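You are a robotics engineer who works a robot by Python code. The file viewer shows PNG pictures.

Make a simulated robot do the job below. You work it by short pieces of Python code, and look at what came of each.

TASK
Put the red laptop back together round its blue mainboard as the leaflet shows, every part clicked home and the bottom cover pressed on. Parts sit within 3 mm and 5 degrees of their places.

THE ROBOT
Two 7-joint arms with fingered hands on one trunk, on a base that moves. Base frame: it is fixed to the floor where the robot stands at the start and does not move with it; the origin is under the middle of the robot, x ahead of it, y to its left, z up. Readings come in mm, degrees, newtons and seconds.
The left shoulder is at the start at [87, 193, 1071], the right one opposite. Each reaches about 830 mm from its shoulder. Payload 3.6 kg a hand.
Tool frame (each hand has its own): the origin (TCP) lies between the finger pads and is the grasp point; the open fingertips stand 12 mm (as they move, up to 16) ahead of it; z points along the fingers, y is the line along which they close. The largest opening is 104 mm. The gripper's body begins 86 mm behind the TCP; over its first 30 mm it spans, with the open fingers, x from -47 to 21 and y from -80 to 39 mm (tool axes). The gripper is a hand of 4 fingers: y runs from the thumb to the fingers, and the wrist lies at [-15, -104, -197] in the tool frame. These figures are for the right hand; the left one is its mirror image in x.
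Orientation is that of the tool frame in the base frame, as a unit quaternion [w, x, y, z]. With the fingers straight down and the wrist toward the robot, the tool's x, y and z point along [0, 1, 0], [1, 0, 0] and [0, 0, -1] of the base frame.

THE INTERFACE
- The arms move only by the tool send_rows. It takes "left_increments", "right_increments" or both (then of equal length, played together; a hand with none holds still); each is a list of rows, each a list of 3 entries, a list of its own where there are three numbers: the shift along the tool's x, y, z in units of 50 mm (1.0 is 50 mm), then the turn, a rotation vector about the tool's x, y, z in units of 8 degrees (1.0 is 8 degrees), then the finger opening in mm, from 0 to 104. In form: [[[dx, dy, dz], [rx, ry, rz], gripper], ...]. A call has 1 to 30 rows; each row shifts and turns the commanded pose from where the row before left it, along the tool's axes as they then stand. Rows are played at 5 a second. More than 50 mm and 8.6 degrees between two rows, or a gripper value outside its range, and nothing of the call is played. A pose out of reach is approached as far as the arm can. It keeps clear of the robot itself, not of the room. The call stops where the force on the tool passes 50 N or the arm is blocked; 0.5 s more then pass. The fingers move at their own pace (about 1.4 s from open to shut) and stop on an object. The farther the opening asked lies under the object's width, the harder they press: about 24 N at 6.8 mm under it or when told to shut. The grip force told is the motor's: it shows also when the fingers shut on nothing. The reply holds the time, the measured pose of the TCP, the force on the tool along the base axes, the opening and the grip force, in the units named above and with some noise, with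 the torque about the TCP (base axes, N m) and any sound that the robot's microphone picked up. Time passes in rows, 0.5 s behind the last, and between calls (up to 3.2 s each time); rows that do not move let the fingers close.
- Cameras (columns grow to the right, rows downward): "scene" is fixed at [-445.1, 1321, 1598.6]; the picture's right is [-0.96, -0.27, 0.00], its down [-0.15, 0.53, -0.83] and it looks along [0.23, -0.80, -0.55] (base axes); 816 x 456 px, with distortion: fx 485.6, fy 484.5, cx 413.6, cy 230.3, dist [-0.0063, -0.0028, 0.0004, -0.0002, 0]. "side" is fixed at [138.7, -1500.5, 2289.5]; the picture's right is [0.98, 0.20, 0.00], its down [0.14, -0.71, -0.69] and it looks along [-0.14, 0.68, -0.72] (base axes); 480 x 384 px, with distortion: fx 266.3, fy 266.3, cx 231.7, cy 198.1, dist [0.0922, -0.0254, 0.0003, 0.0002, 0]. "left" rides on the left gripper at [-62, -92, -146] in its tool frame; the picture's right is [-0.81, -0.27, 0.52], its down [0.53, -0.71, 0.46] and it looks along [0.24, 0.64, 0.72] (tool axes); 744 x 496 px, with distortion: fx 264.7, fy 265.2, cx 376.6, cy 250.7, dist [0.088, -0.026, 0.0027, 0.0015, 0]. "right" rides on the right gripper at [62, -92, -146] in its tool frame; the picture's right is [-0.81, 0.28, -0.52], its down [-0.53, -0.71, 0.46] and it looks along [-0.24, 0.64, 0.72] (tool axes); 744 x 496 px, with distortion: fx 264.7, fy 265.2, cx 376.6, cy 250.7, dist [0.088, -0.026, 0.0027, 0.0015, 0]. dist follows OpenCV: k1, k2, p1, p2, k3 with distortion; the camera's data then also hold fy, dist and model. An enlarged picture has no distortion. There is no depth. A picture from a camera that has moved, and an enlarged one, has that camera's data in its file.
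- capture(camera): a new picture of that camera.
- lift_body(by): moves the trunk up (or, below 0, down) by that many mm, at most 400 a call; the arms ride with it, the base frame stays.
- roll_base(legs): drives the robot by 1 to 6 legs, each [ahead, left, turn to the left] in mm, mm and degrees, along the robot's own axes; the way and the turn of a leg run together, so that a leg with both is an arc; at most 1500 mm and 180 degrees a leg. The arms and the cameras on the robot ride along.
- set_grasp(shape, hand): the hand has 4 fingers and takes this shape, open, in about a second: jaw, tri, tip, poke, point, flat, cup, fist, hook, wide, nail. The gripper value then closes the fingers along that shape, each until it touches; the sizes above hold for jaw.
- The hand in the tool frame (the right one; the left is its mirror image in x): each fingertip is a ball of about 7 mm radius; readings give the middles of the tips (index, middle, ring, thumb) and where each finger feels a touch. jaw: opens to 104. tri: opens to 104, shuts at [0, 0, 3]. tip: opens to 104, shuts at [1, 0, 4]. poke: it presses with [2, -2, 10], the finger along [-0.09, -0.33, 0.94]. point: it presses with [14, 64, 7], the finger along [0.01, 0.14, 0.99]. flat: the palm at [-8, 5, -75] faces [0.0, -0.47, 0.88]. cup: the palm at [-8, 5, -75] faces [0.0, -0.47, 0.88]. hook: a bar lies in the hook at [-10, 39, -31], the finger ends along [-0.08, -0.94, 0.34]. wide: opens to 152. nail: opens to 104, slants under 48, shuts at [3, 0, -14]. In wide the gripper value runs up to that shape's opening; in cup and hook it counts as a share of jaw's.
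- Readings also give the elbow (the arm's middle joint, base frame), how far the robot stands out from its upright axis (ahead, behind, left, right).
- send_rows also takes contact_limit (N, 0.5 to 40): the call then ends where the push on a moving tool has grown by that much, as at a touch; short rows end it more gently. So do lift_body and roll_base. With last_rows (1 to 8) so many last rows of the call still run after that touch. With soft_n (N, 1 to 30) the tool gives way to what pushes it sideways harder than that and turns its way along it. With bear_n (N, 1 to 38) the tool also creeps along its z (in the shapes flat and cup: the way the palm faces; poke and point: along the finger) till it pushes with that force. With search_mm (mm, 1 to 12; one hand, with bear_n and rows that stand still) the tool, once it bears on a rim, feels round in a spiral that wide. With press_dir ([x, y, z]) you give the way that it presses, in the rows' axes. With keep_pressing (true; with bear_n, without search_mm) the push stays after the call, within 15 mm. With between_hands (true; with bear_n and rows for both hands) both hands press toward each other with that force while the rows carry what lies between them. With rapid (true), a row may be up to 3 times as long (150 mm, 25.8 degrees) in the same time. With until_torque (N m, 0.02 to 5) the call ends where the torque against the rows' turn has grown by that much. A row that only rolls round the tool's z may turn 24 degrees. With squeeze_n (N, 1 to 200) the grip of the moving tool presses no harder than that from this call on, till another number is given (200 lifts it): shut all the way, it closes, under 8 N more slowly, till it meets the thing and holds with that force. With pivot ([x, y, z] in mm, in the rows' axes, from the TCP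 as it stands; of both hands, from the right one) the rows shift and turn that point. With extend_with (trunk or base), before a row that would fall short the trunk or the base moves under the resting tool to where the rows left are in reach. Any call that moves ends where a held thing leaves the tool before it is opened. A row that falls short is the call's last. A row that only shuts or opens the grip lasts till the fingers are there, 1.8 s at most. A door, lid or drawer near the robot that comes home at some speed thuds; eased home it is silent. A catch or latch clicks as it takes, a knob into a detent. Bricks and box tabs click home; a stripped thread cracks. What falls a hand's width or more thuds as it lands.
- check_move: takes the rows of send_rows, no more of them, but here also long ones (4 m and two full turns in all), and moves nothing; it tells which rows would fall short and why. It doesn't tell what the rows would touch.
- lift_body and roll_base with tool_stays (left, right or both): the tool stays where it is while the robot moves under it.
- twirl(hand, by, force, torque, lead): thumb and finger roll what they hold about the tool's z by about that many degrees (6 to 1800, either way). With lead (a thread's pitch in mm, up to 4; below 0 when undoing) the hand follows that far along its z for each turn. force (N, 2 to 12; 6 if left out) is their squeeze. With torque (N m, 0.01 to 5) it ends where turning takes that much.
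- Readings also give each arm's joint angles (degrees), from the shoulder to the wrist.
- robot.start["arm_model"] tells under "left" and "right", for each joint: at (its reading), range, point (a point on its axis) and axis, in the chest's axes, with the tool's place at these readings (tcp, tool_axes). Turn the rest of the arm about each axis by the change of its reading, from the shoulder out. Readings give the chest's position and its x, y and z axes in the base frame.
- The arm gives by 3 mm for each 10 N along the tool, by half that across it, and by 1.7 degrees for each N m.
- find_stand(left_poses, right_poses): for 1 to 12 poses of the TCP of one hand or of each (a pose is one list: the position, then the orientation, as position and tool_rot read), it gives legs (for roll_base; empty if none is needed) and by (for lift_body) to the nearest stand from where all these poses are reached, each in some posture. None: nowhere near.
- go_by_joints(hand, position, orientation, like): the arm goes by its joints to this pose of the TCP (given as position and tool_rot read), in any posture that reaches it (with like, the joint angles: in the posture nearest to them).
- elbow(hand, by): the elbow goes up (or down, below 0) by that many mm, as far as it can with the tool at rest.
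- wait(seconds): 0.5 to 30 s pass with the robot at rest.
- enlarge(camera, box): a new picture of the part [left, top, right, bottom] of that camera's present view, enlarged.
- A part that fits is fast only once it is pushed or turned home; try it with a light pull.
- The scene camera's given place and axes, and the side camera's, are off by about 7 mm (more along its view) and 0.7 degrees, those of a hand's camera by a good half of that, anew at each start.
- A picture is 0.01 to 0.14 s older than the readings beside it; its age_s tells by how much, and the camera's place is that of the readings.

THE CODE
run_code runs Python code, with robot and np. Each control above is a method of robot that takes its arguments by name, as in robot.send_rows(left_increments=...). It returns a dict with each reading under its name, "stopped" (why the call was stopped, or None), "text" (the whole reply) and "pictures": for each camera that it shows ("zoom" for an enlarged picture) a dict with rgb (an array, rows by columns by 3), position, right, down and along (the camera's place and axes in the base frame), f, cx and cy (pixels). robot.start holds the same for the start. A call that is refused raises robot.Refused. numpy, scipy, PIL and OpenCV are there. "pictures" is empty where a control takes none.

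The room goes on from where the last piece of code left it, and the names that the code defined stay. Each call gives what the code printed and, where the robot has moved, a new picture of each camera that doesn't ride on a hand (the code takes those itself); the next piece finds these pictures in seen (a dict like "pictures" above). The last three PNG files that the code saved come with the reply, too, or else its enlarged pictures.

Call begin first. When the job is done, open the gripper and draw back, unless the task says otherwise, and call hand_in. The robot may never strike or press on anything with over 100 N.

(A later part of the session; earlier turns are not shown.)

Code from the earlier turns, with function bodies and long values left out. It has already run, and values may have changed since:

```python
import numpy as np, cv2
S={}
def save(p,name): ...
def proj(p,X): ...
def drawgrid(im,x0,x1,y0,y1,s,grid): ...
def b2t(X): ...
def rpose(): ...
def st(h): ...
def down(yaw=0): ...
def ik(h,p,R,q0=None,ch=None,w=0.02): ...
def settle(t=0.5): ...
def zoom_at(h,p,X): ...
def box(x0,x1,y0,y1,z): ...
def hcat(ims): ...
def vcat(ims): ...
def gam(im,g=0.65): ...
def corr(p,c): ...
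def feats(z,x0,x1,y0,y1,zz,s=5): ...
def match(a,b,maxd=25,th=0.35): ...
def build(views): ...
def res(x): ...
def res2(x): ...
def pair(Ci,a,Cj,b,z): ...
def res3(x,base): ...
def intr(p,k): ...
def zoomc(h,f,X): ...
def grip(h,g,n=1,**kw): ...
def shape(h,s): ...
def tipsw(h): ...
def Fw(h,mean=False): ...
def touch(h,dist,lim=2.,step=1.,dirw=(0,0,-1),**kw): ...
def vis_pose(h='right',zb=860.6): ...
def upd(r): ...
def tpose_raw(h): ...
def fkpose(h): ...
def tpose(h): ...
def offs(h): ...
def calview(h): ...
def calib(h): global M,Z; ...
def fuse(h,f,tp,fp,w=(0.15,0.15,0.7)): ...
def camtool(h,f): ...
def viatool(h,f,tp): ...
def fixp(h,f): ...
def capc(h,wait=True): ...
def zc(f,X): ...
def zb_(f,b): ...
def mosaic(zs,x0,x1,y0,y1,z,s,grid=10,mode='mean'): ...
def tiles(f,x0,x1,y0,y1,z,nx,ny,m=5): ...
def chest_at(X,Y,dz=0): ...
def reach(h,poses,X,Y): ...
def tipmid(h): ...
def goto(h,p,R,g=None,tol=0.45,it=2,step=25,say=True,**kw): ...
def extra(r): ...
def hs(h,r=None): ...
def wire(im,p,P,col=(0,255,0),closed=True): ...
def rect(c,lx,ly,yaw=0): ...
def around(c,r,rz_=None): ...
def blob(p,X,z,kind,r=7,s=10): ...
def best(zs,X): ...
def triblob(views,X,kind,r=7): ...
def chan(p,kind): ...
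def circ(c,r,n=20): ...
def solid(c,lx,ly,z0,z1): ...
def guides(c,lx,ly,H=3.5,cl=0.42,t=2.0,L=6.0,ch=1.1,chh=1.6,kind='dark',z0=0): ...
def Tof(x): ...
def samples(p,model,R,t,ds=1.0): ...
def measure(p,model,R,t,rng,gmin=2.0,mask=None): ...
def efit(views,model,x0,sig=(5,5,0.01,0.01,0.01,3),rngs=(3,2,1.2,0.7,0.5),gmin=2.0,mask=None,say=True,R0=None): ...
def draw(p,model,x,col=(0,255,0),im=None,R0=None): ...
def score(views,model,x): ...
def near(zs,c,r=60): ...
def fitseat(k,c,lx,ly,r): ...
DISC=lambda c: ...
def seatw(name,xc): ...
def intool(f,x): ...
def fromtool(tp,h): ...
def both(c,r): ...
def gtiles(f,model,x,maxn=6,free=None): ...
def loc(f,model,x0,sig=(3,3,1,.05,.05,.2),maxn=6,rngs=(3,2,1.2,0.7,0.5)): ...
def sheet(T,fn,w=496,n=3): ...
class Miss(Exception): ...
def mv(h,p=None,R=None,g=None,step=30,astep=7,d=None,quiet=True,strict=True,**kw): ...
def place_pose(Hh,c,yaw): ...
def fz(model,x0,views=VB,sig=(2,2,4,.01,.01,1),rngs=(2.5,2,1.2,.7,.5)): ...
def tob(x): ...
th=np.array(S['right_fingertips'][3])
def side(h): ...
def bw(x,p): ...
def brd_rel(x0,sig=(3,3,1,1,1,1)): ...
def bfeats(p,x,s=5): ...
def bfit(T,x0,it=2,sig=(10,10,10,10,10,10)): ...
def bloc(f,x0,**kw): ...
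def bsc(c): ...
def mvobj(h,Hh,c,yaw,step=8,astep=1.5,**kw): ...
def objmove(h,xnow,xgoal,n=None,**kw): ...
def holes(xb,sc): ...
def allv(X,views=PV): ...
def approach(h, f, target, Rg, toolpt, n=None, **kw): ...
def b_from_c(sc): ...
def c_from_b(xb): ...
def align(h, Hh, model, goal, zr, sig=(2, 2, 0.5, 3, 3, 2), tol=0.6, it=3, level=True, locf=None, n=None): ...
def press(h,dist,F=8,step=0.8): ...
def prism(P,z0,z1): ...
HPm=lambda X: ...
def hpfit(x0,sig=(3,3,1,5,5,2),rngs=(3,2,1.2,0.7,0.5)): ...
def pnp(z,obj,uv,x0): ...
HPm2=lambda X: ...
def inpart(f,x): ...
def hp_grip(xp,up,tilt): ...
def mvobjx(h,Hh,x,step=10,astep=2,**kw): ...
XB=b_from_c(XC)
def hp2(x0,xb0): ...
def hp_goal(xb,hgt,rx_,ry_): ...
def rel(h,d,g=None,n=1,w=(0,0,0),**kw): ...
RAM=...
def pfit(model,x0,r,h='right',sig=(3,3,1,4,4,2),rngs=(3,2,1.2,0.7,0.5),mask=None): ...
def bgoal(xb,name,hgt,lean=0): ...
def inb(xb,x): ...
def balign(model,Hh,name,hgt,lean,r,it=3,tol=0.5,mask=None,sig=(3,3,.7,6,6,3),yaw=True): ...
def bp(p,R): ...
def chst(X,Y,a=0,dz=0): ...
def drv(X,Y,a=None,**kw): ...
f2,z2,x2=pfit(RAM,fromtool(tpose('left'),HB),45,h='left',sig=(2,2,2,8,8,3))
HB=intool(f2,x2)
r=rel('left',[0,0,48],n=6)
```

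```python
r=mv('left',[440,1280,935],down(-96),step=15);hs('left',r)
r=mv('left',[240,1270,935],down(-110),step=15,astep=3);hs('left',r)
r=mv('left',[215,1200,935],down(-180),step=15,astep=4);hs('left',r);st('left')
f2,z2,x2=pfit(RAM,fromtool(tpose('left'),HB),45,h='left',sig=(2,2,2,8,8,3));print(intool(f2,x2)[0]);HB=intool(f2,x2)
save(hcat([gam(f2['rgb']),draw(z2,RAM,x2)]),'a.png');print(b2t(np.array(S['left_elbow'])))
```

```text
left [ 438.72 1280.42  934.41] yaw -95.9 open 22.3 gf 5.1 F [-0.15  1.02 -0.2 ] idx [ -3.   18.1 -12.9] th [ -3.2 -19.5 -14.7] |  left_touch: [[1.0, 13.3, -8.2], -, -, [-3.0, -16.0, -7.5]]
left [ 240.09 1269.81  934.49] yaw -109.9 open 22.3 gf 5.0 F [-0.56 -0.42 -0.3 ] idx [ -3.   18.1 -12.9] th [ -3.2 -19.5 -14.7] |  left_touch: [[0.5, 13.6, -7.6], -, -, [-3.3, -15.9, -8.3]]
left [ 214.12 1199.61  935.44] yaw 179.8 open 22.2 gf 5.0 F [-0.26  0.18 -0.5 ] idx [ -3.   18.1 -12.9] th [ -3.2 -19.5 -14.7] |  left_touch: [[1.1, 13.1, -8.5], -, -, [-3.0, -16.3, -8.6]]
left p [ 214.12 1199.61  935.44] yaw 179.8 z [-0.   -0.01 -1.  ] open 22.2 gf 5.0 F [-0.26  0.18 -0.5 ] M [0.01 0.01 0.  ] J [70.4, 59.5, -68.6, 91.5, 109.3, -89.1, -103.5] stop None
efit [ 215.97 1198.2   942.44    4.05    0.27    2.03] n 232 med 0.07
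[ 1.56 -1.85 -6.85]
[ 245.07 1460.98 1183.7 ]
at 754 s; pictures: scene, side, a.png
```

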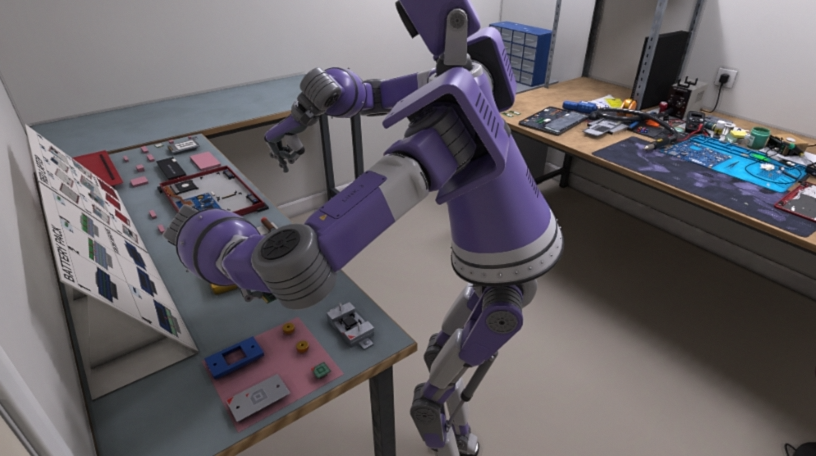

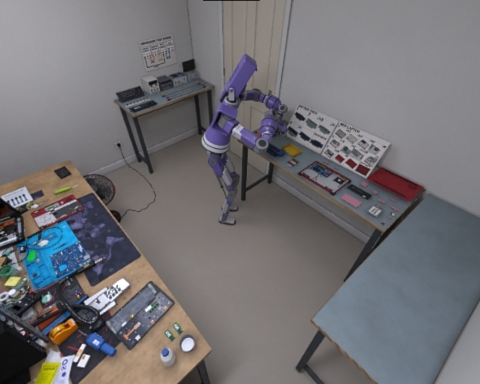

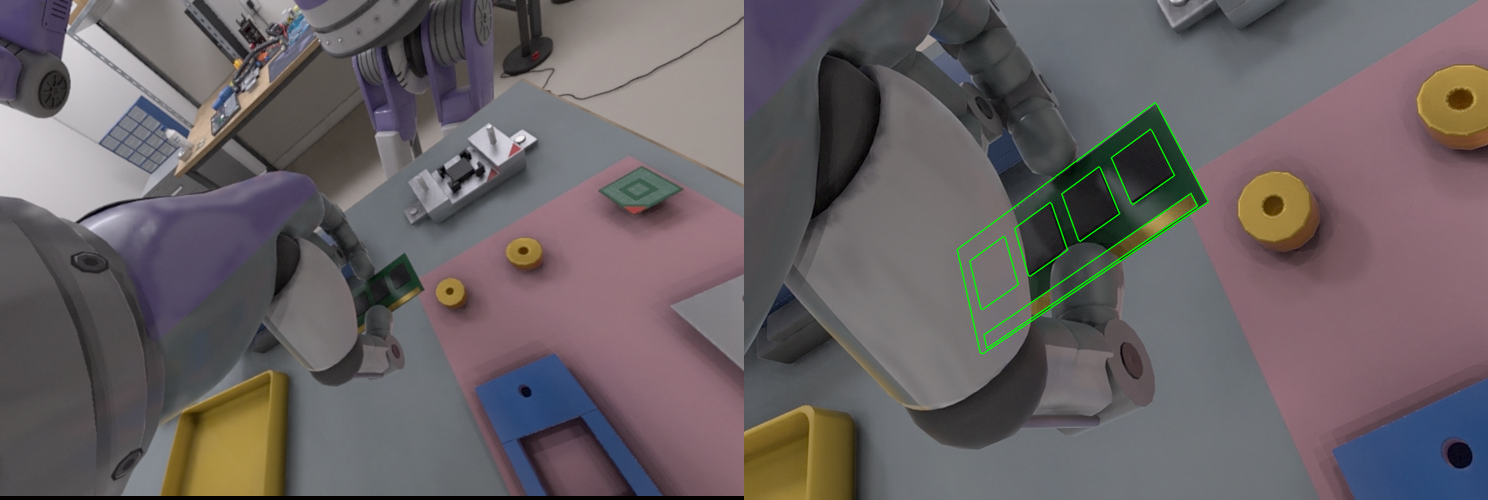

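```python
drv(-250,775);hs('left')
f=capc('left')
save(gam(f['rgb']),'a.png')
save(mosaic([f],60,300,520,760,862,4,20),'b.png')
```

```text
base [-256.68  774.03  -49.65] None left_touch: [[0.5, 13.4, -7.8], -, -, [-3.3, -16.7, -8.3]]
left [177.97 662.7  936.02] yaw -179.9 open 22.2 gf 4.4 F [ 0.7 -0.1  0.1] idx [ -3.   18.1 -12.9] th [ -3.2 -19.5 -14.7] |
at 759 s; pictures: scene, side, a.png, b.png
```

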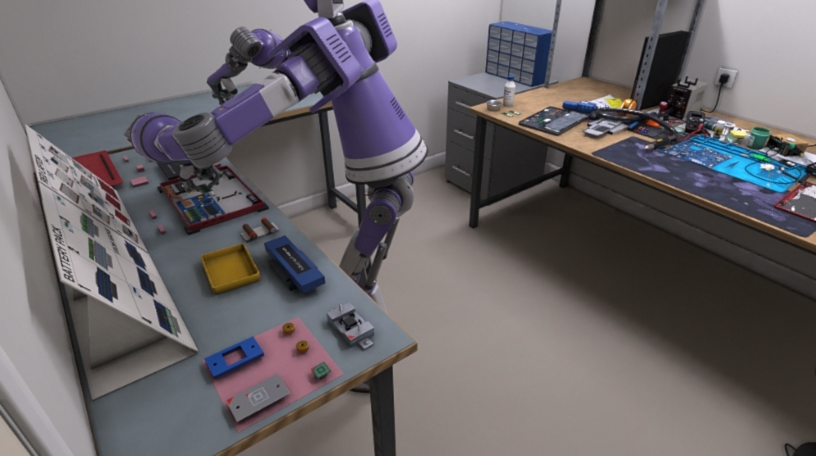

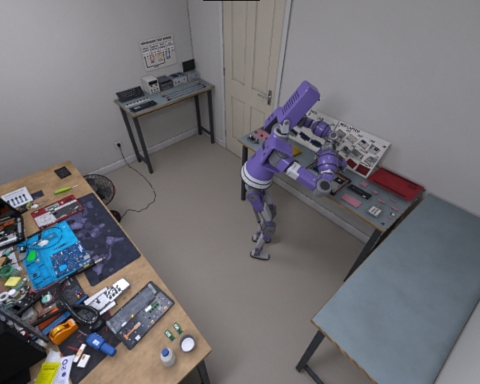

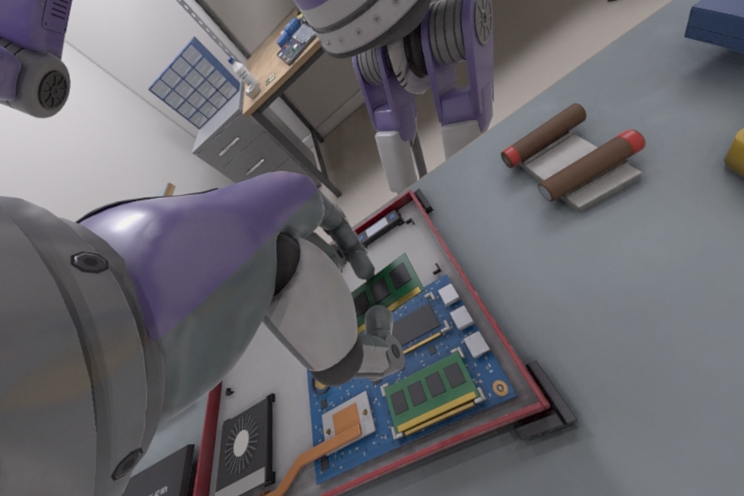

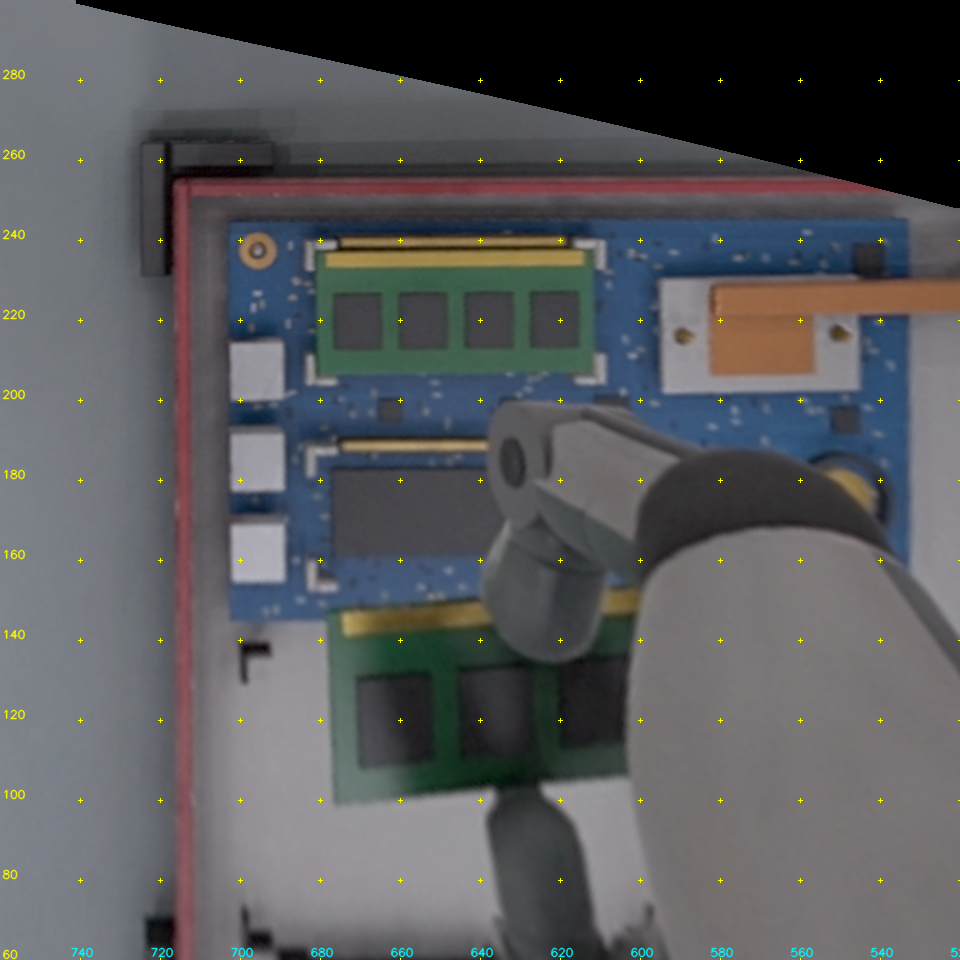

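```python
def balign2(h,model,Hh,name,hgt,lean,r,it=3,tol=0.5,mask=None,sig=(3,3,.7,6,6,3),yaw=True,xb0=None):
    xb=XB if xb0 is None else xb0
    for i in range(it+1):
        f,z,x=pfit(model,fromtool(tpose(h),Hh),r,h=h,sig=sig,mask=mask);Hh=intool(f,x)
        xb,T=bloc(f,xb);g=bgoal(xb,name,hgt,lean)
        if not yaw: g[3:]=x[3:]
        d=inb(xb,x)-inb(xb,g);print('   off',d,'F',Fw(h,True),'H',Hh[0])
        if i==it or (np.linalg.norm(d[:2])<tol and abs(d[5])<0.7 and abs(d[2])<1.5 and np.abs(d[3:5]).max()<2): break
        rr=objmove(h,x,g,contact_limit=3)
        if rr['stopped']: hs(h,rr)
    return f,z,x,xb,Hh
xb,T=bloc(f,XB);print(xb)
f2,z2,x2=pfit(RAM,fromtool(tpose('left'),HB),45,h='left',sig=(2,2,2,8,8,3));HB=intool(f2,x2)
r=objmove('left',x2,bgoal(xb,'ram2',25),n=12);hs('left',r)
f,z,xr,xb,HB=balign2('left',RAM,HB,'ram2',13,0,50,xb0=xb,sig=(2,2,1.5,6,6,3))
save(hcat([gam(z['rgb']),draw(z,RAM,xr)]),'a.png')
```

```text
bfit [195.07 617.4  861.5    0.04  -0.03   0.31] 447 med 0.036
[195.07 617.4  861.5    0.04  -0.03   0.31]
efit [179.94 661.39 943.19   3.88   0.17   2.22] n 250 med 0.07
left [171.5  649.12 879.56] yaw 178.0 open 22.2 gf 4.5 F [ 0.7 -0.1 -0.2] idx [ -3.   18.1 -12.9] th [ -3.2 -19.5 -14.7] |  left_touch: [[1.2, 13.1, -7.9], -, -, [-2.4, -15.7, -8.9]]
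efit [174.12 647.85 887.3    0.15  -0.47   0.22] n 246 med 0.08
bfit [196.   617.2  862.07   0.09  -0.04   0.29] 348 med 0.046
   off [ 0.54  0.4  12.2   0.06 -0.43 -0.07] F [ 0.34  0.51 -0.05] H [ 1.39 -2.14 -7.27]
efit [172.99 646.84 874.36   0.02  -0.38  -0.02] n 243 med 0.09
bfit [195.6  617.28 862.03   0.14  -0.04   0.25] 290 med 0.049
   off [-0.22 -0.71 -0.73 -0.13 -0.33 -0.26] F [0.07 0.29 0.09] H [ 1.37 -2.2  -7.41]
efit [173.18 646.95 875.87   0.28  -0.18   0.54] n 242 med 0.08
bfit [195.55 617.04 862.34   0.04  -0.04   0.23] 249 med 0.057
   off [ 0.01 -0.4   0.53  0.24 -0.13  0.31] F [-0.32 -0.04 -0.46] H [ 1.33 -2.35 -7.54]
at 766 s; pictures: scene, side, a.png
```

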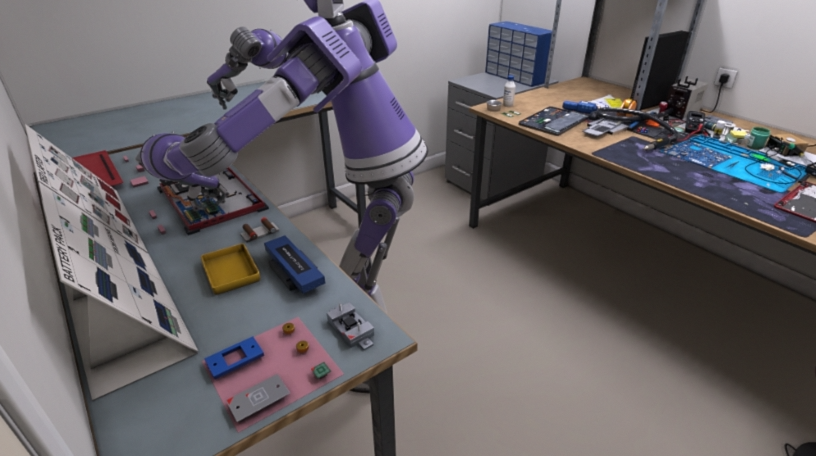

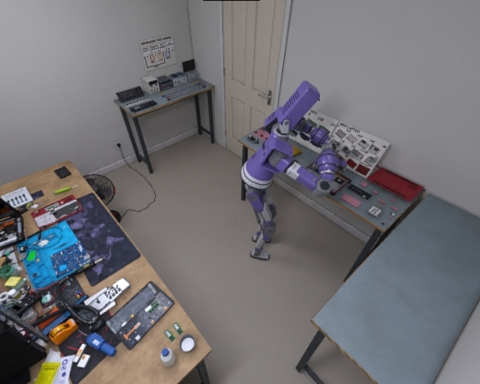

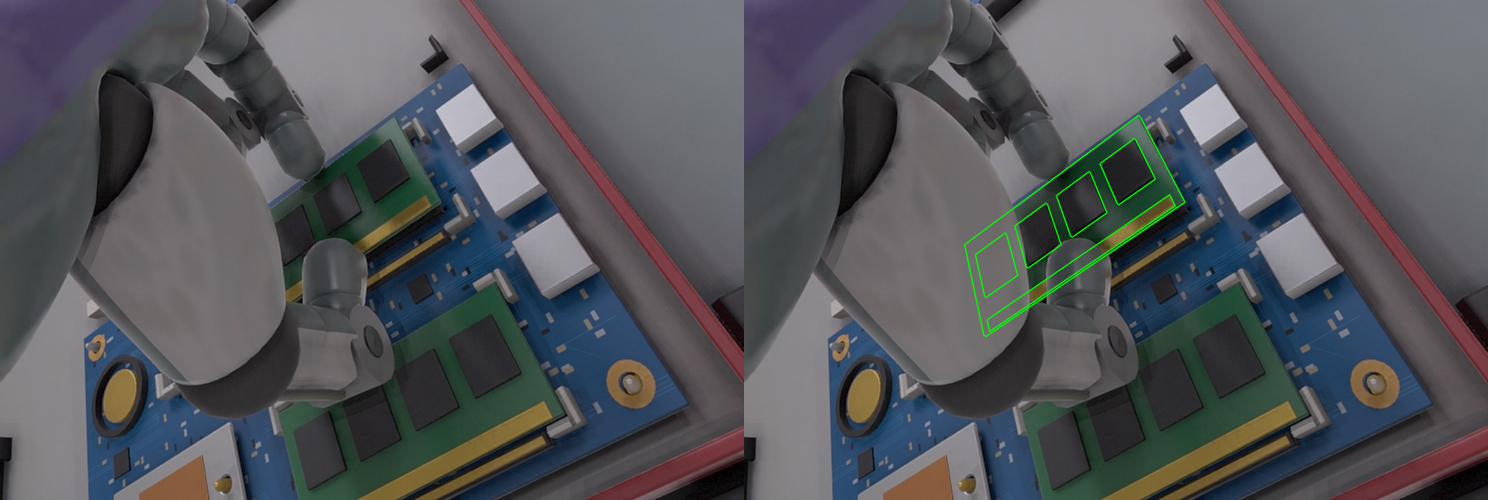

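```python
f,z,xr,xb,HB=balign2('left',RAM,HB,'ram2',8,0,50,xb0=xb,sig=(2,2,1.0,6,6,3),tol=0.45)
r=touch('left',4.5,1.5,0.6)
f,z,xr=pfit(RAM,fromtool(tpose('left'),HB),50,h='left',sig=(2,2,1.5,6,6,3));xb,T=bloc(f,xb);print(inb(xb,xr),intool(f,xr)[0])
save(hcat([gam(z['rgb']),draw(z,RAM,xr)]),'a.png')
```

```text
efit [173.13 646.93 875.84   0.3   -0.19   0.46] n 242 med 0.09
bfit [195.54 617.05 862.36   0.06  -0.04   0.21] 288 med 0.046
   off [-0.04 -0.43  5.47  0.24 -0.15  0.25] F [ 0.06  0.07 -0.21] H [ 1.34 -2.3  -7.52]
efit [173.11 647.97 870.33   0.4   -0.19   0.49] n 245 med 0.09
bfit [195.75 616.65 862.47   0.07  -0.08   0.3 ] 278 med 0.055
   off [-0.22  1.04 -0.15  0.33 -0.11  0.19] F [-0.17 -0.18 -0.51] H [ 1.32 -2.34 -7.56]
efit [173.35 646.88 870.19   0.23  -0.    -0.06] n 245 med 0.08
bfit [195.78 617.18 862.16   0.18  -0.02   0.3 ] 263 med 0.053
   off [-0.03 -0.56 -0.06  0.05  0.02 -0.36] F [0.19 0.1  0.22] H [ 1.28 -2.43 -7.74]
efit [173.53 647.63 870.1    0.17  -0.07   0.49] n 246 med 0.09
bfit [195.16 616.85 861.95   0.09  -0.05   0.3 ] 223 med 0.050
   off [ 0.78  0.5   0.11  0.08 -0.02  0.19] F [ 0.14 -0.1   0.16] H [ 1.24 -2.54 -7.85]
touch [171.14 648.39 859.4 ] F [ 1.66 -0.37 -0.4 ] M [ 0.02 -0.05 -0.01] open 21.8 | stopped in row 8 (left hand): the force on the tool changed by as much as was asked; the commanded pose now lies on the row's line, as far along as the tool got | left_touch: [[0.3, 12.7, -7.9], -, -, [-3.6, -16.2, -7.9]] | heard: snap
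efit [173.7  647.59 867.64   0.19  -0.89   0.48] n 246 med 0.08
bfit [195.48 616.99 862.2    0.09  -0.09   0.29] 304 med 0.051
[-21.61  30.73   5.43   0.09  -0.79   0.19] [ 1.3  -2.53 -7.85]
at 772 s; pictures: scene, side, a.png
```

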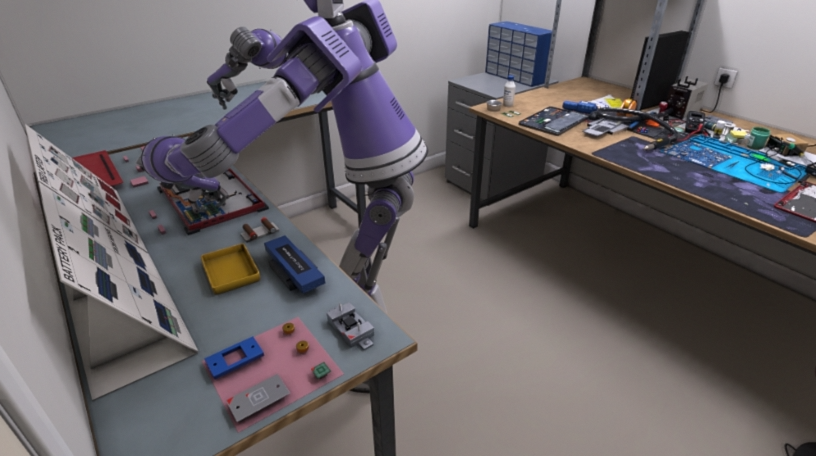

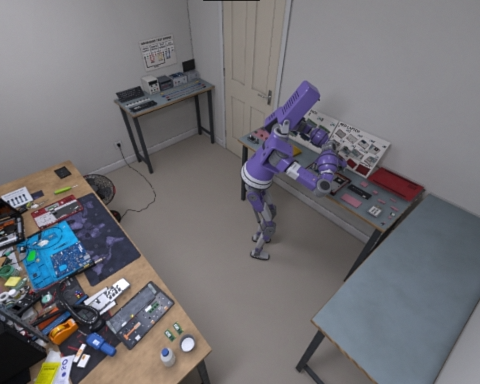

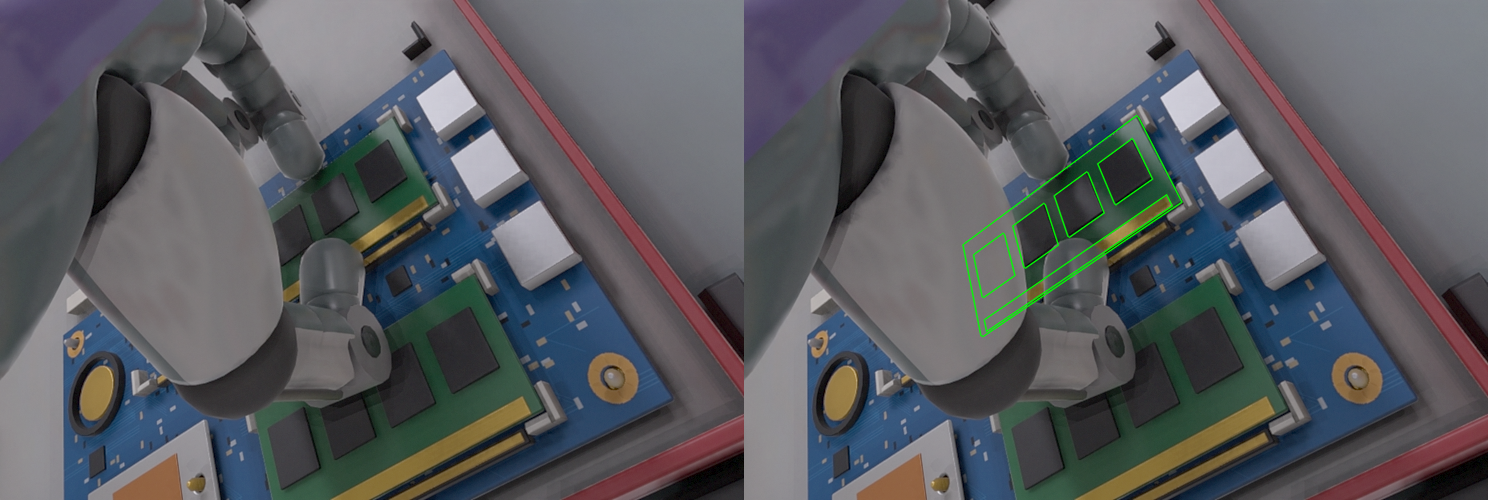

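```python
r=grip('left',34,n=3);hs('left',r)
r=rel('left',[0,0,60],n=6);hs('left',r)
shape('left','poke');hs('left')
f,z,xr=pfit(RAM,xr,50,h='left',sig=(2,2,2,6,6,3));xb,T=bloc(f,xb);print(inb(xb,xr))
PKL=np.array([-1.6,-1,10.5])
r=approach('left',f,xr[:3]+[0,0,8],down(180),PKL,contact_limit=3);hs('left',r)
r=touch('left',12,3,0.8)
r=grip('left',0,n=4,bear_n=6);hs('left',r)
r=rel('left',[0,0,60],n=6);hs('left',r)
f,z,xr=pfit(RAM,xr,50,h='left',sig=(2,2,2,6,6,3));xb,T=bloc(f,xb);print(inb(xb,xr))
save(hcat([gam(z['rgb']),draw(z,RAM,xr)]),'a.png')
```

```text
left [169.21 648.68 859.2 ] yaw 178.4 open 35.3 gf 0.1 F [-0.6  -0.5  -0.02] idx [ -2.3  23.8 -13.7] th [ -2.1 -25.2 -15.9] |  left_mean force: [0.03, -0.78, -0.02] | left_touch: [-, -, -, [-1.5, -23.1, -7.8]] | right_mean force: [0.27, -0.19, 0.19]
left [170.68 648.89 919.93] yaw 178.5 open 34.7 gf 0.1 F [ 0.21 -1.1  -0.1 ] idx [ -2.3  23.8 -13.7] th [ -0.9 -25.3 -15.1] |  
left [170.71 648.85 919.93] yaw 178.5 open 0.0 gf 0.1 F [ 0.14 -0.02  0.3 ] idx [-1.6  3.   4.3] th [-11.5   0.5 -37.6] | 
efit [174.28 647.23 866.59   0.06  -0.43   0.42] n 435 med 0.10
bfit [196.36 616.76 861.61   0.1    0.02   0.08] 552 med 0.041
[-22.04  30.5    4.92  -0.04  -0.45   0.35]
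left [173.24 645.03 885.34] yaw -180.0 open 0.0 gf 0.1 F [ 0.06 -0.58 -0.1 ] idx [-1.6  0.   3.2] th [ -6.2  -2.8 -40.3] |  
touch [173.27 644.41 880.09] F [0.4 0.3 2.1] M [ 0.04 -0.02 -0.03] open 0.0 | stopped in row 11 (left hand): the force on the tool changed by as much as was asked; the commanded pose now lies on the row's line, as far along as the tool got | left_touch: [[-4.9, 2.9, 10.9], -, -, -]
left [174.72 643.87 879.1 ] yaw -180.0 open 0.0 gf 0.0 F [0.3  0.75 6.56] idx [-2.1  1.1  3.2] th [ -6.2  -2.8 -40.3] |  left_mean force: [-0.42, 0.69, 6.56] | left_touch: [[-4.8, 4.4, 11.3], -, -, -] | right_mean force: [0.31, 0.13, 0.12]
left [174.93 643.91 936.98] yaw -180.0 open 0.0 gf 0.1 F [ 1.18 -0.23 -0.4 ] idx [-2.1  1.1  3.2] th [ -6.2  -2.8 -40.3] |  
efit [175.04 646.58 865.93  -0.07  -0.87   0.49] n 434 med 0.09
bfit [197.07 616.11 860.79   0.05  -0.09   0.08] 486 med 0.039
[-21.98  30.51   5.14  -0.13  -0.79   0.41]
at 790 s; pictures: scene, side, a.png
```

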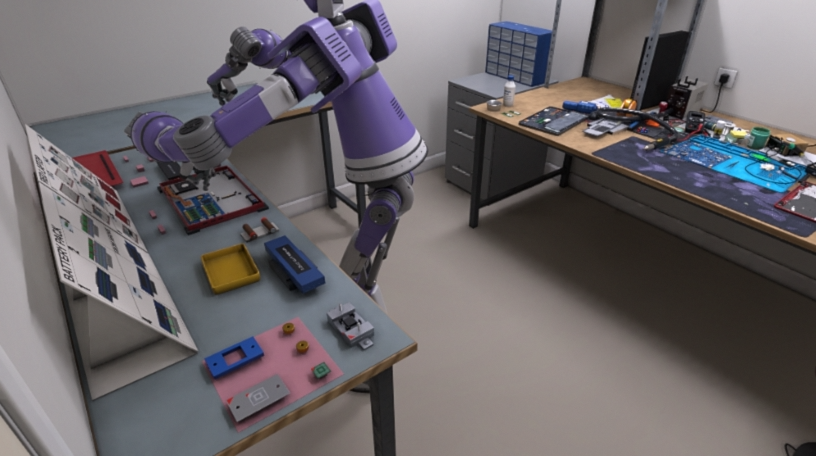

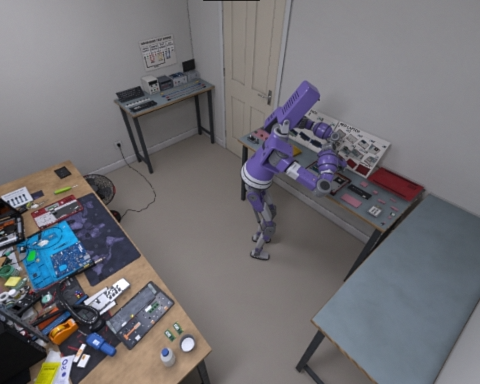

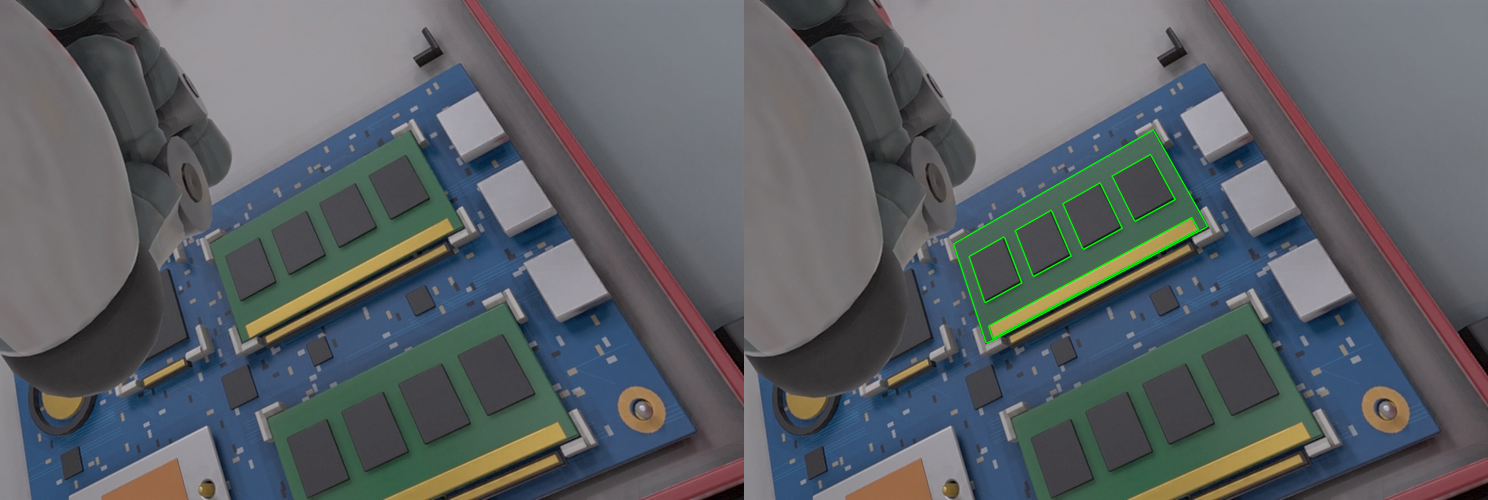

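```python
za=zc(f,around(bgoal(xb,'ram1',4.5)[:3],42,3));xa=efit([za],RAM,bgoal(xb,'ram1',4.5),sig=(2,2,2,4,4,2));print('ramA',inb(xb,xa))
r=mv('left',[185,680,1100],down(-120),step=30);st('left')
r=upd(robot.roll_base(legs=[[0,0,float(-rpose()[2])]]));print(rpose(),r['stopped'])
rp=rpose()
r=mv('left',[rp[0]+450,rp[1]+441,1100],down(-10));st('left');st('right')
for X,Y in[(-290,200),(-290,300),(-290,400),(-320,300),(-320,400),(-350,350)]:
    print(X,Y,[(round(float(e),1),round(float(m),1)) for e,m in [ik('right',np.array(p,float),down(a),ch=chst(X,Y,0,0))[1:] for p,a in(([42,26,843],90),([42,26,930],90),([169,23,843],99),([169,587,858],0),([176,551,900],0),([176,551,858],90))]])
```

```text
efit [225.17 646.62 866.05   0.03  -1.26   0.32] n 434 med 0.08
ramA [28.15 30.48  5.19 -0.02 -1.17  0.24]
left p [ 185.83  679.87 1099.96] yaw -119.8 z [ 0.  0. -1.] open 0.0 gf 0.0 F [ 1.12 -0.65 -0.1 ] M [ 0.01  0.02 -0.02] J [70.4, 86.6, -50.4, 118.4, 114.8, -66.9, -42.9] stop None
[-258.75  772.46    0.15] None
left p [ 192.06 1214.64 1100.05] yaw -9.8 z [ 0.  0. -1.] open 0.0 gf 0.0 F [ 0.12 -0.16  0.1 ] M [-0.    0.02  0.  ] J [67.3, 89.5, -48.8, 102.1, 88.4, -56.5, 3.1] stop None
right p [ 187.37  744.49 1080.85] yaw 0.4 z [ 0.01  0.   -1.  ] open 0.0 gf 0.1 F [-0.16  0.38  0.  ] M [-0.02 -0.03  0.01] J [81.2, 27.9, -64.9, 122.6, 39.5, -105.8, 74.4] stop None
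-290 200 [(0.1, 37.3), (0.0, 26.2), (0.0, 33.2), (94.2, 0.0), (65.8, 0.0), (55.1, 0.0)]
-290 300 [(0.0, 40.0), (0.1, 35.2), (0.0, 26.6), (29.3, 0.0), (3.5, 0.0), (2.9, 0.0)]
-290 400 [(0.0, 24.1), (0.1, 41.2), (0.1, 20.4), (0.0, 12.0), (0.0, 19.9), (0.1, 21.6)]
-320 300 [(0.0, 38.8), (0.0, 24.2), (0.1, 25.5), (36.3, 0.0), (10.1, 0.0), (17.3, 0.0)]
-320 400 [(0.0, 26.6), (0.0, 12.3), (7.3, 9.5), (0.0, 9.9), (0.0, 18.4), (0.1, 15.9)]
-350 350 [(0.0, 31.3), (0.0, 20.6), (9.2, 9.4), (15.3, 0.0), (0.0, 4.8), (15.0, 0.0)]
at 797 s; pictures: scene, side, 1767_zoom.png
```

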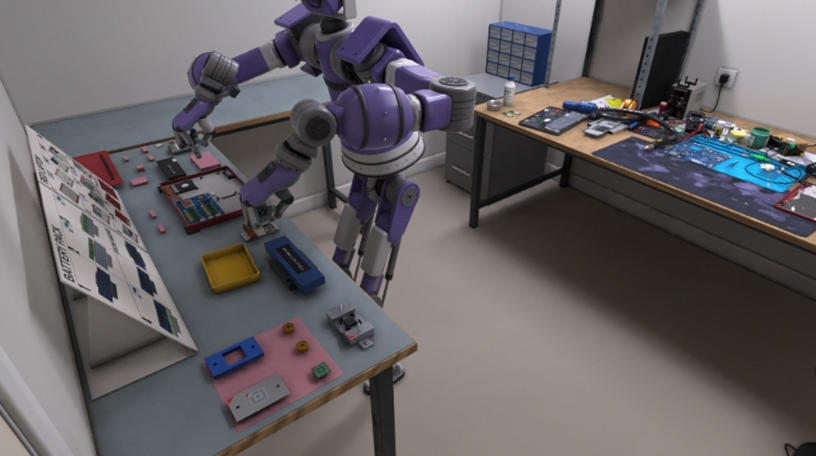

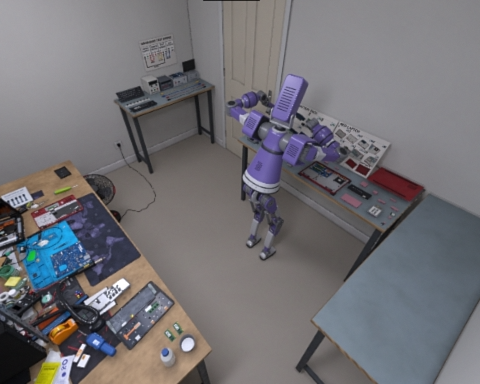

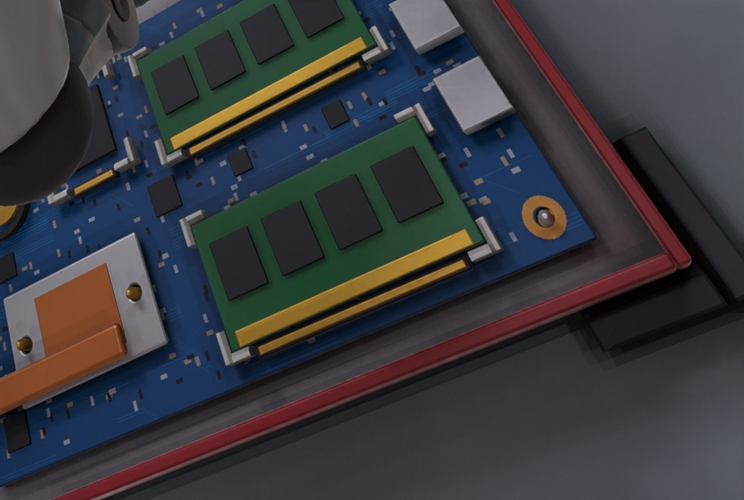

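```python
drv(-280,560)
shape('right','nail')
VW=[]
for p,a in(([160,520,925],0),([175,500,925],60)):
    r=mv('right',p,down(a),g=30);hs('right',r)
    f=capc('right');xb,T=bloc(f,XB)
    z=zc(f,around(bw(xb,[-24,-46,2]),38,3));VW.append((f,z,xb))
def bortho(z,xb,x0,x1,y0,y1,h,s,grid=5):
    R,t=Tof(xb);xs=x1-(np.arange(int((x1-x0)*s))+.5)/s;ys=y1-(np.arange(int((y1-y0)*s))+.5)/s
    P=np.stack(np.meshgrid(xs,ys,indexing='ij'),-1);P=np.concatenate([P,np.full(P.shape[:2]+(1,),h)],-1)
    uv=proj(z,P.reshape(-1,3)@R.T+t).reshape(P.shape[:2]+(2,)).astype(np.float32)
    im=gam(cv2.remap(z['rgb'],uv[...,0],uv[...,1],cv2.INTER_CUBIC))
    return drawgrid(im,x0,x1,y0,y1,s,grid) if grid else im
save(hcat([gam(z['rgb']) for f,z,xb in VW]),'a.png')
save(hcat([bortho(z,xb,-50,0,-85,-10,5.8,10) for f,z,xb in VW]),'b.png')
```

```text
base [-280.39  561.53    0.25] None 
right [159.83 518.89 925.07] yaw -0.0 open 32.0 gf 1.6 F [-0.25  0.82  0.4 ] idx [  2.6  20.8 -13.9] th [  1.4 -25.7 -15.6] |  
bfit [196.92 616.67 863.28   0.03   0.04   0.05] 693 med 0.034
right [173.94 498.95 921.64] yaw 59.9 open 29.7 gf 0.0 F [-0.47  0.78  0.6 ] idx [  1.8  22.3 -13.1] th [  2.  -23.4 -15. ] |  
bfit [196.72 616.66 861.14  -0.03   0.05   0.03] 678 med 0.024
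at 806 s; pictures: scene, side, a.png, b.png
```

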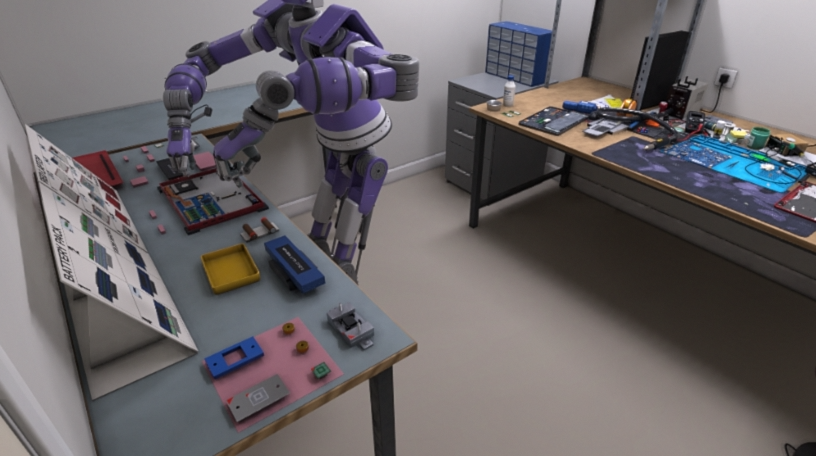

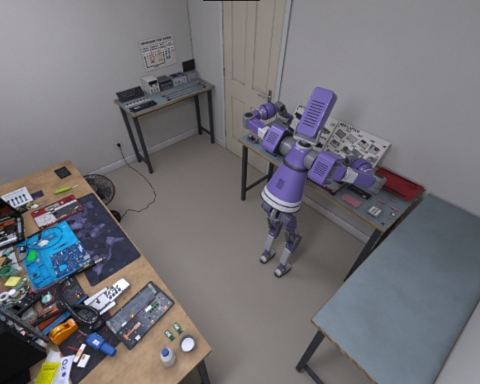

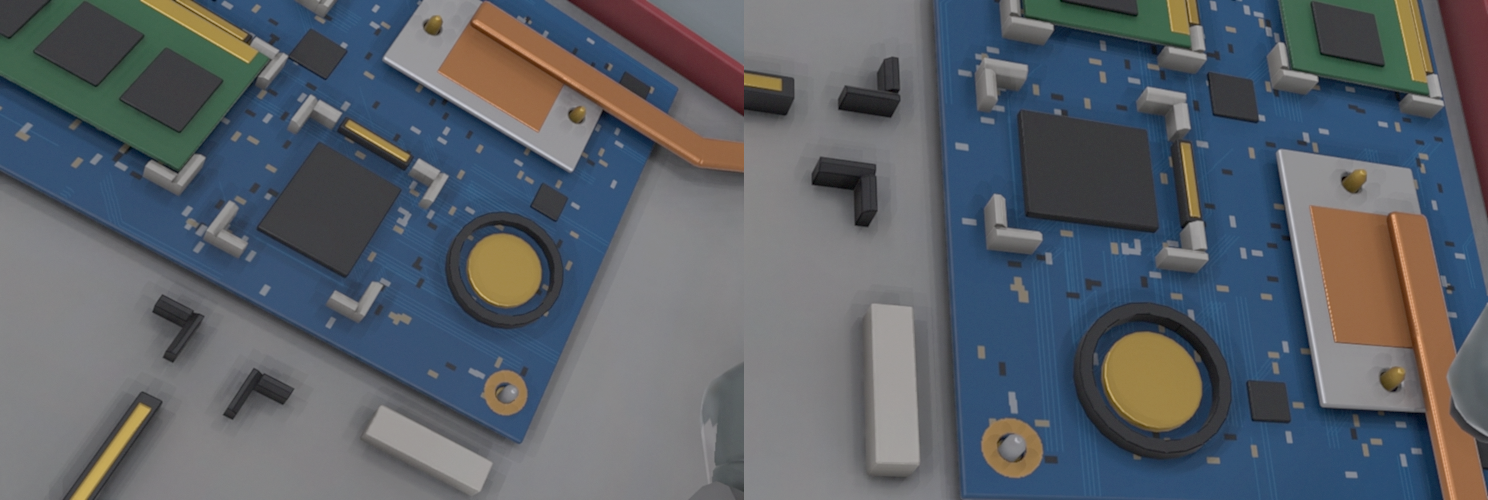

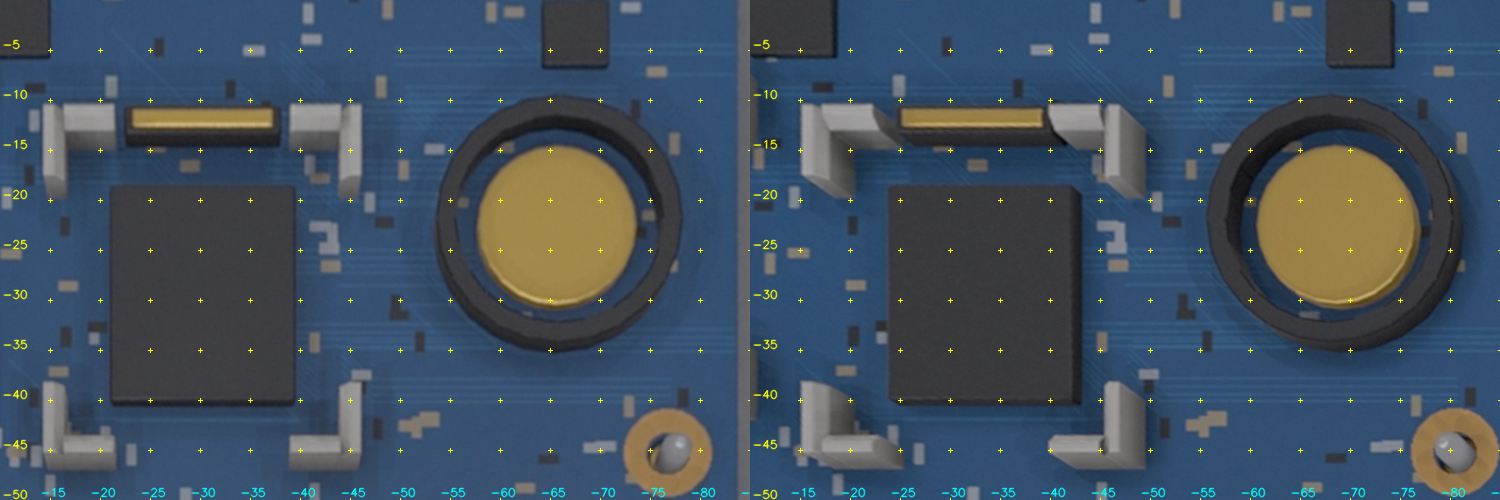

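```python
def inboard(z,xb):
    R,t=Tof(xb);q=dict(z);q['position']=R.T@(np.array(z['position'])-t)
    for k in('right','down','along'): q[k]=R.T@np.array(z[k])
    return q
ZB=[inboard(z,xb) for f,z,xb in VW]
print(repr(DISC([0,0]))[:600]);print(np.array(circ([0,0],8)).shape)
th=np.linspace(0,2*np.pi,28,endpoint=False)
def cyl(r,z0,z1,c=(0,0)): return np.array([[c[0]+r*np.cos(t),c[1]+r*np.sin(t),z] for z in(z0,z1) for t in th])
xg=efit(ZB,[(cyl(7.9,-0.01,0),'gold')],np.array([-20.1,-66.3,1.6,0,0,0.]),sig=(2,2,2,.01,.01,.01),rngs=(1.5,1,.6,.4));print(xg)
xq=efit(ZB,[(cyl(12.3,-2.6,0),'-blue')],np.array([-20.1,-66.3,2.6,0,0,0.]),sig=(2,2,2,.01,.01,.01),rngs=(1.5,1,.6,.4));print(xq)
save(hcat([draw(q,[(cyl(12.3,-2.6,0),'-blue')],xq,im=draw(q,[(cyl(7.9,-0.01,0),'gold')],xg)) for q in ZB]),'a.png')
r=mv('right',[150,400,1000],down(80),g=30)
drv(-290,300);hs('right')
r=mv('right',[60,30,930],down(90),g=30);hs('right',r)
f=capc('right')
z=zc(f,around([45,26,853],35,3));z2=zc(f,around([169,23,853],35,3))
save(hcat([gam(f['rgb']),gam(z['rgb'])]),'b.png')
```

```text
(array([[ 4.5 ,  0.  ,  0.  ],
       [ 4.28,  1.39,  0.  ],
       [ 3.64,  2.65,  0.  ],
       [ 2.65,  3.64,  0.  ],
       [ 1.39,  4.28,  0.  ],
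       [ 0.  ,  4.5 ,  0.  ],
       [-1.39,  4.28,  0.  ],
       [-2.65,  3.64,  0.  ],
       [-3.64,  2.65,  0.  ],
       [-4.28,  1.39,  0.  ],
       [-4.5 ,  0.  ,  0.  ],
       [-4.28, -1.39,  0.  ],
       [-3.64, -2.65,  0.  ],
       [-2.65, -3.64,  0.  ],
       [-1.39, -4.28,  0.  ],
       [-0.  , -4.5 ,  0.  ],
       [ 1.39, -4.28,  0.  ],
       [ 2.65, -3.64,  0.  ],
       [ 3.64, -2.65,  0.  ],
       [ 4.28, -1.39,  0.  ],
Traceback (most recent call last):
  File "code127", line 7, in <module>
    print(repr(DISC([0,0]))[:600]);print(np.array(circ([0,0],8)).shape)
                                                  ~~~~^^^^^^^^^
ValueError: operands could not be broadcast together with shapes (2,) (20,3)
at 806 s; pictures: none, as the robot has not moved
```

```python
th=np.linspace(0,2*np.pi,28,endpoint=False)
def cyl(r,z0,z1,c=(0,0)): return np.array([[c[0]+r*np.cos(t),c[1]+r*np.sin(t),z] for z in(z0,z1) for t in th])
xg=efit(ZB,[(cyl(7.9,-0.3,0),'gold')],np.array([-20.1,-66.3,1.6,0,0,0.]),sig=(2,2,2,.01,.01,.01),rngs=(1.5,1,.6,.4));print(xg)
xq=efit(ZB,[(cyl(12.3,-2.6,0),'-blue')],np.array([-20.1,-66.3,2.6,0,0,0.]),sig=(2,2,2,.01,.01,.01),rngs=(1.5,1,.6,.4));print(xq)
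save(hcat([draw(q,[(cyl(12.3,-2.6,0),'-blue')],xq,im=draw(q,[(cyl(7.9,-0.3,0),'gold')],xg)) for q in ZB]),'a.png')
r=mv('right',[150,400,1000],down(80),g=30)
drv(-290,300);hs('right')
r=mv('right',[60,30,930],down(90),g=30);hs('right',r)
f=capc('right')
z=zc(f,around([45,26,853],35,3));z2=zc(f,around([169,23,853],35,3))
save(hcat([gam(f['rgb']),gam(z['rgb'])]),'b.png')
```

```text
efit [-20.24 -66.52   1.8   -0.    -0.    -0.  ] n 43 med 0.11
[-20.24 -66.52   1.8   -0.    -0.    -0.  ]
efit [-20.5  -66.51   3.2    0.    -0.    -0.  ] n 118 med 0.12
[-20.5  -66.51   3.2    0.    -0.    -0.  ]
base [-290.73  299.4     0.05] None 
right [ 141.18  140.6  1000.05] yaw 80.2 open 29.7 gf 0.1 F [ 0.38 -0.34 -0.6 ] idx [  1.8  22.3 -13.1] th [  2.  -23.4 -15. ] | 
right [ 60.49  28.22 929.37] yaw 90.0 open 29.7 gf 0.0 F [ 0.02  0.14 -0.1 ] idx [  1.8  22.3 -13.1] th [  2.  -23.4 -15. ] |
at 813 s; pictures: scene, side, a.png, b.png
```

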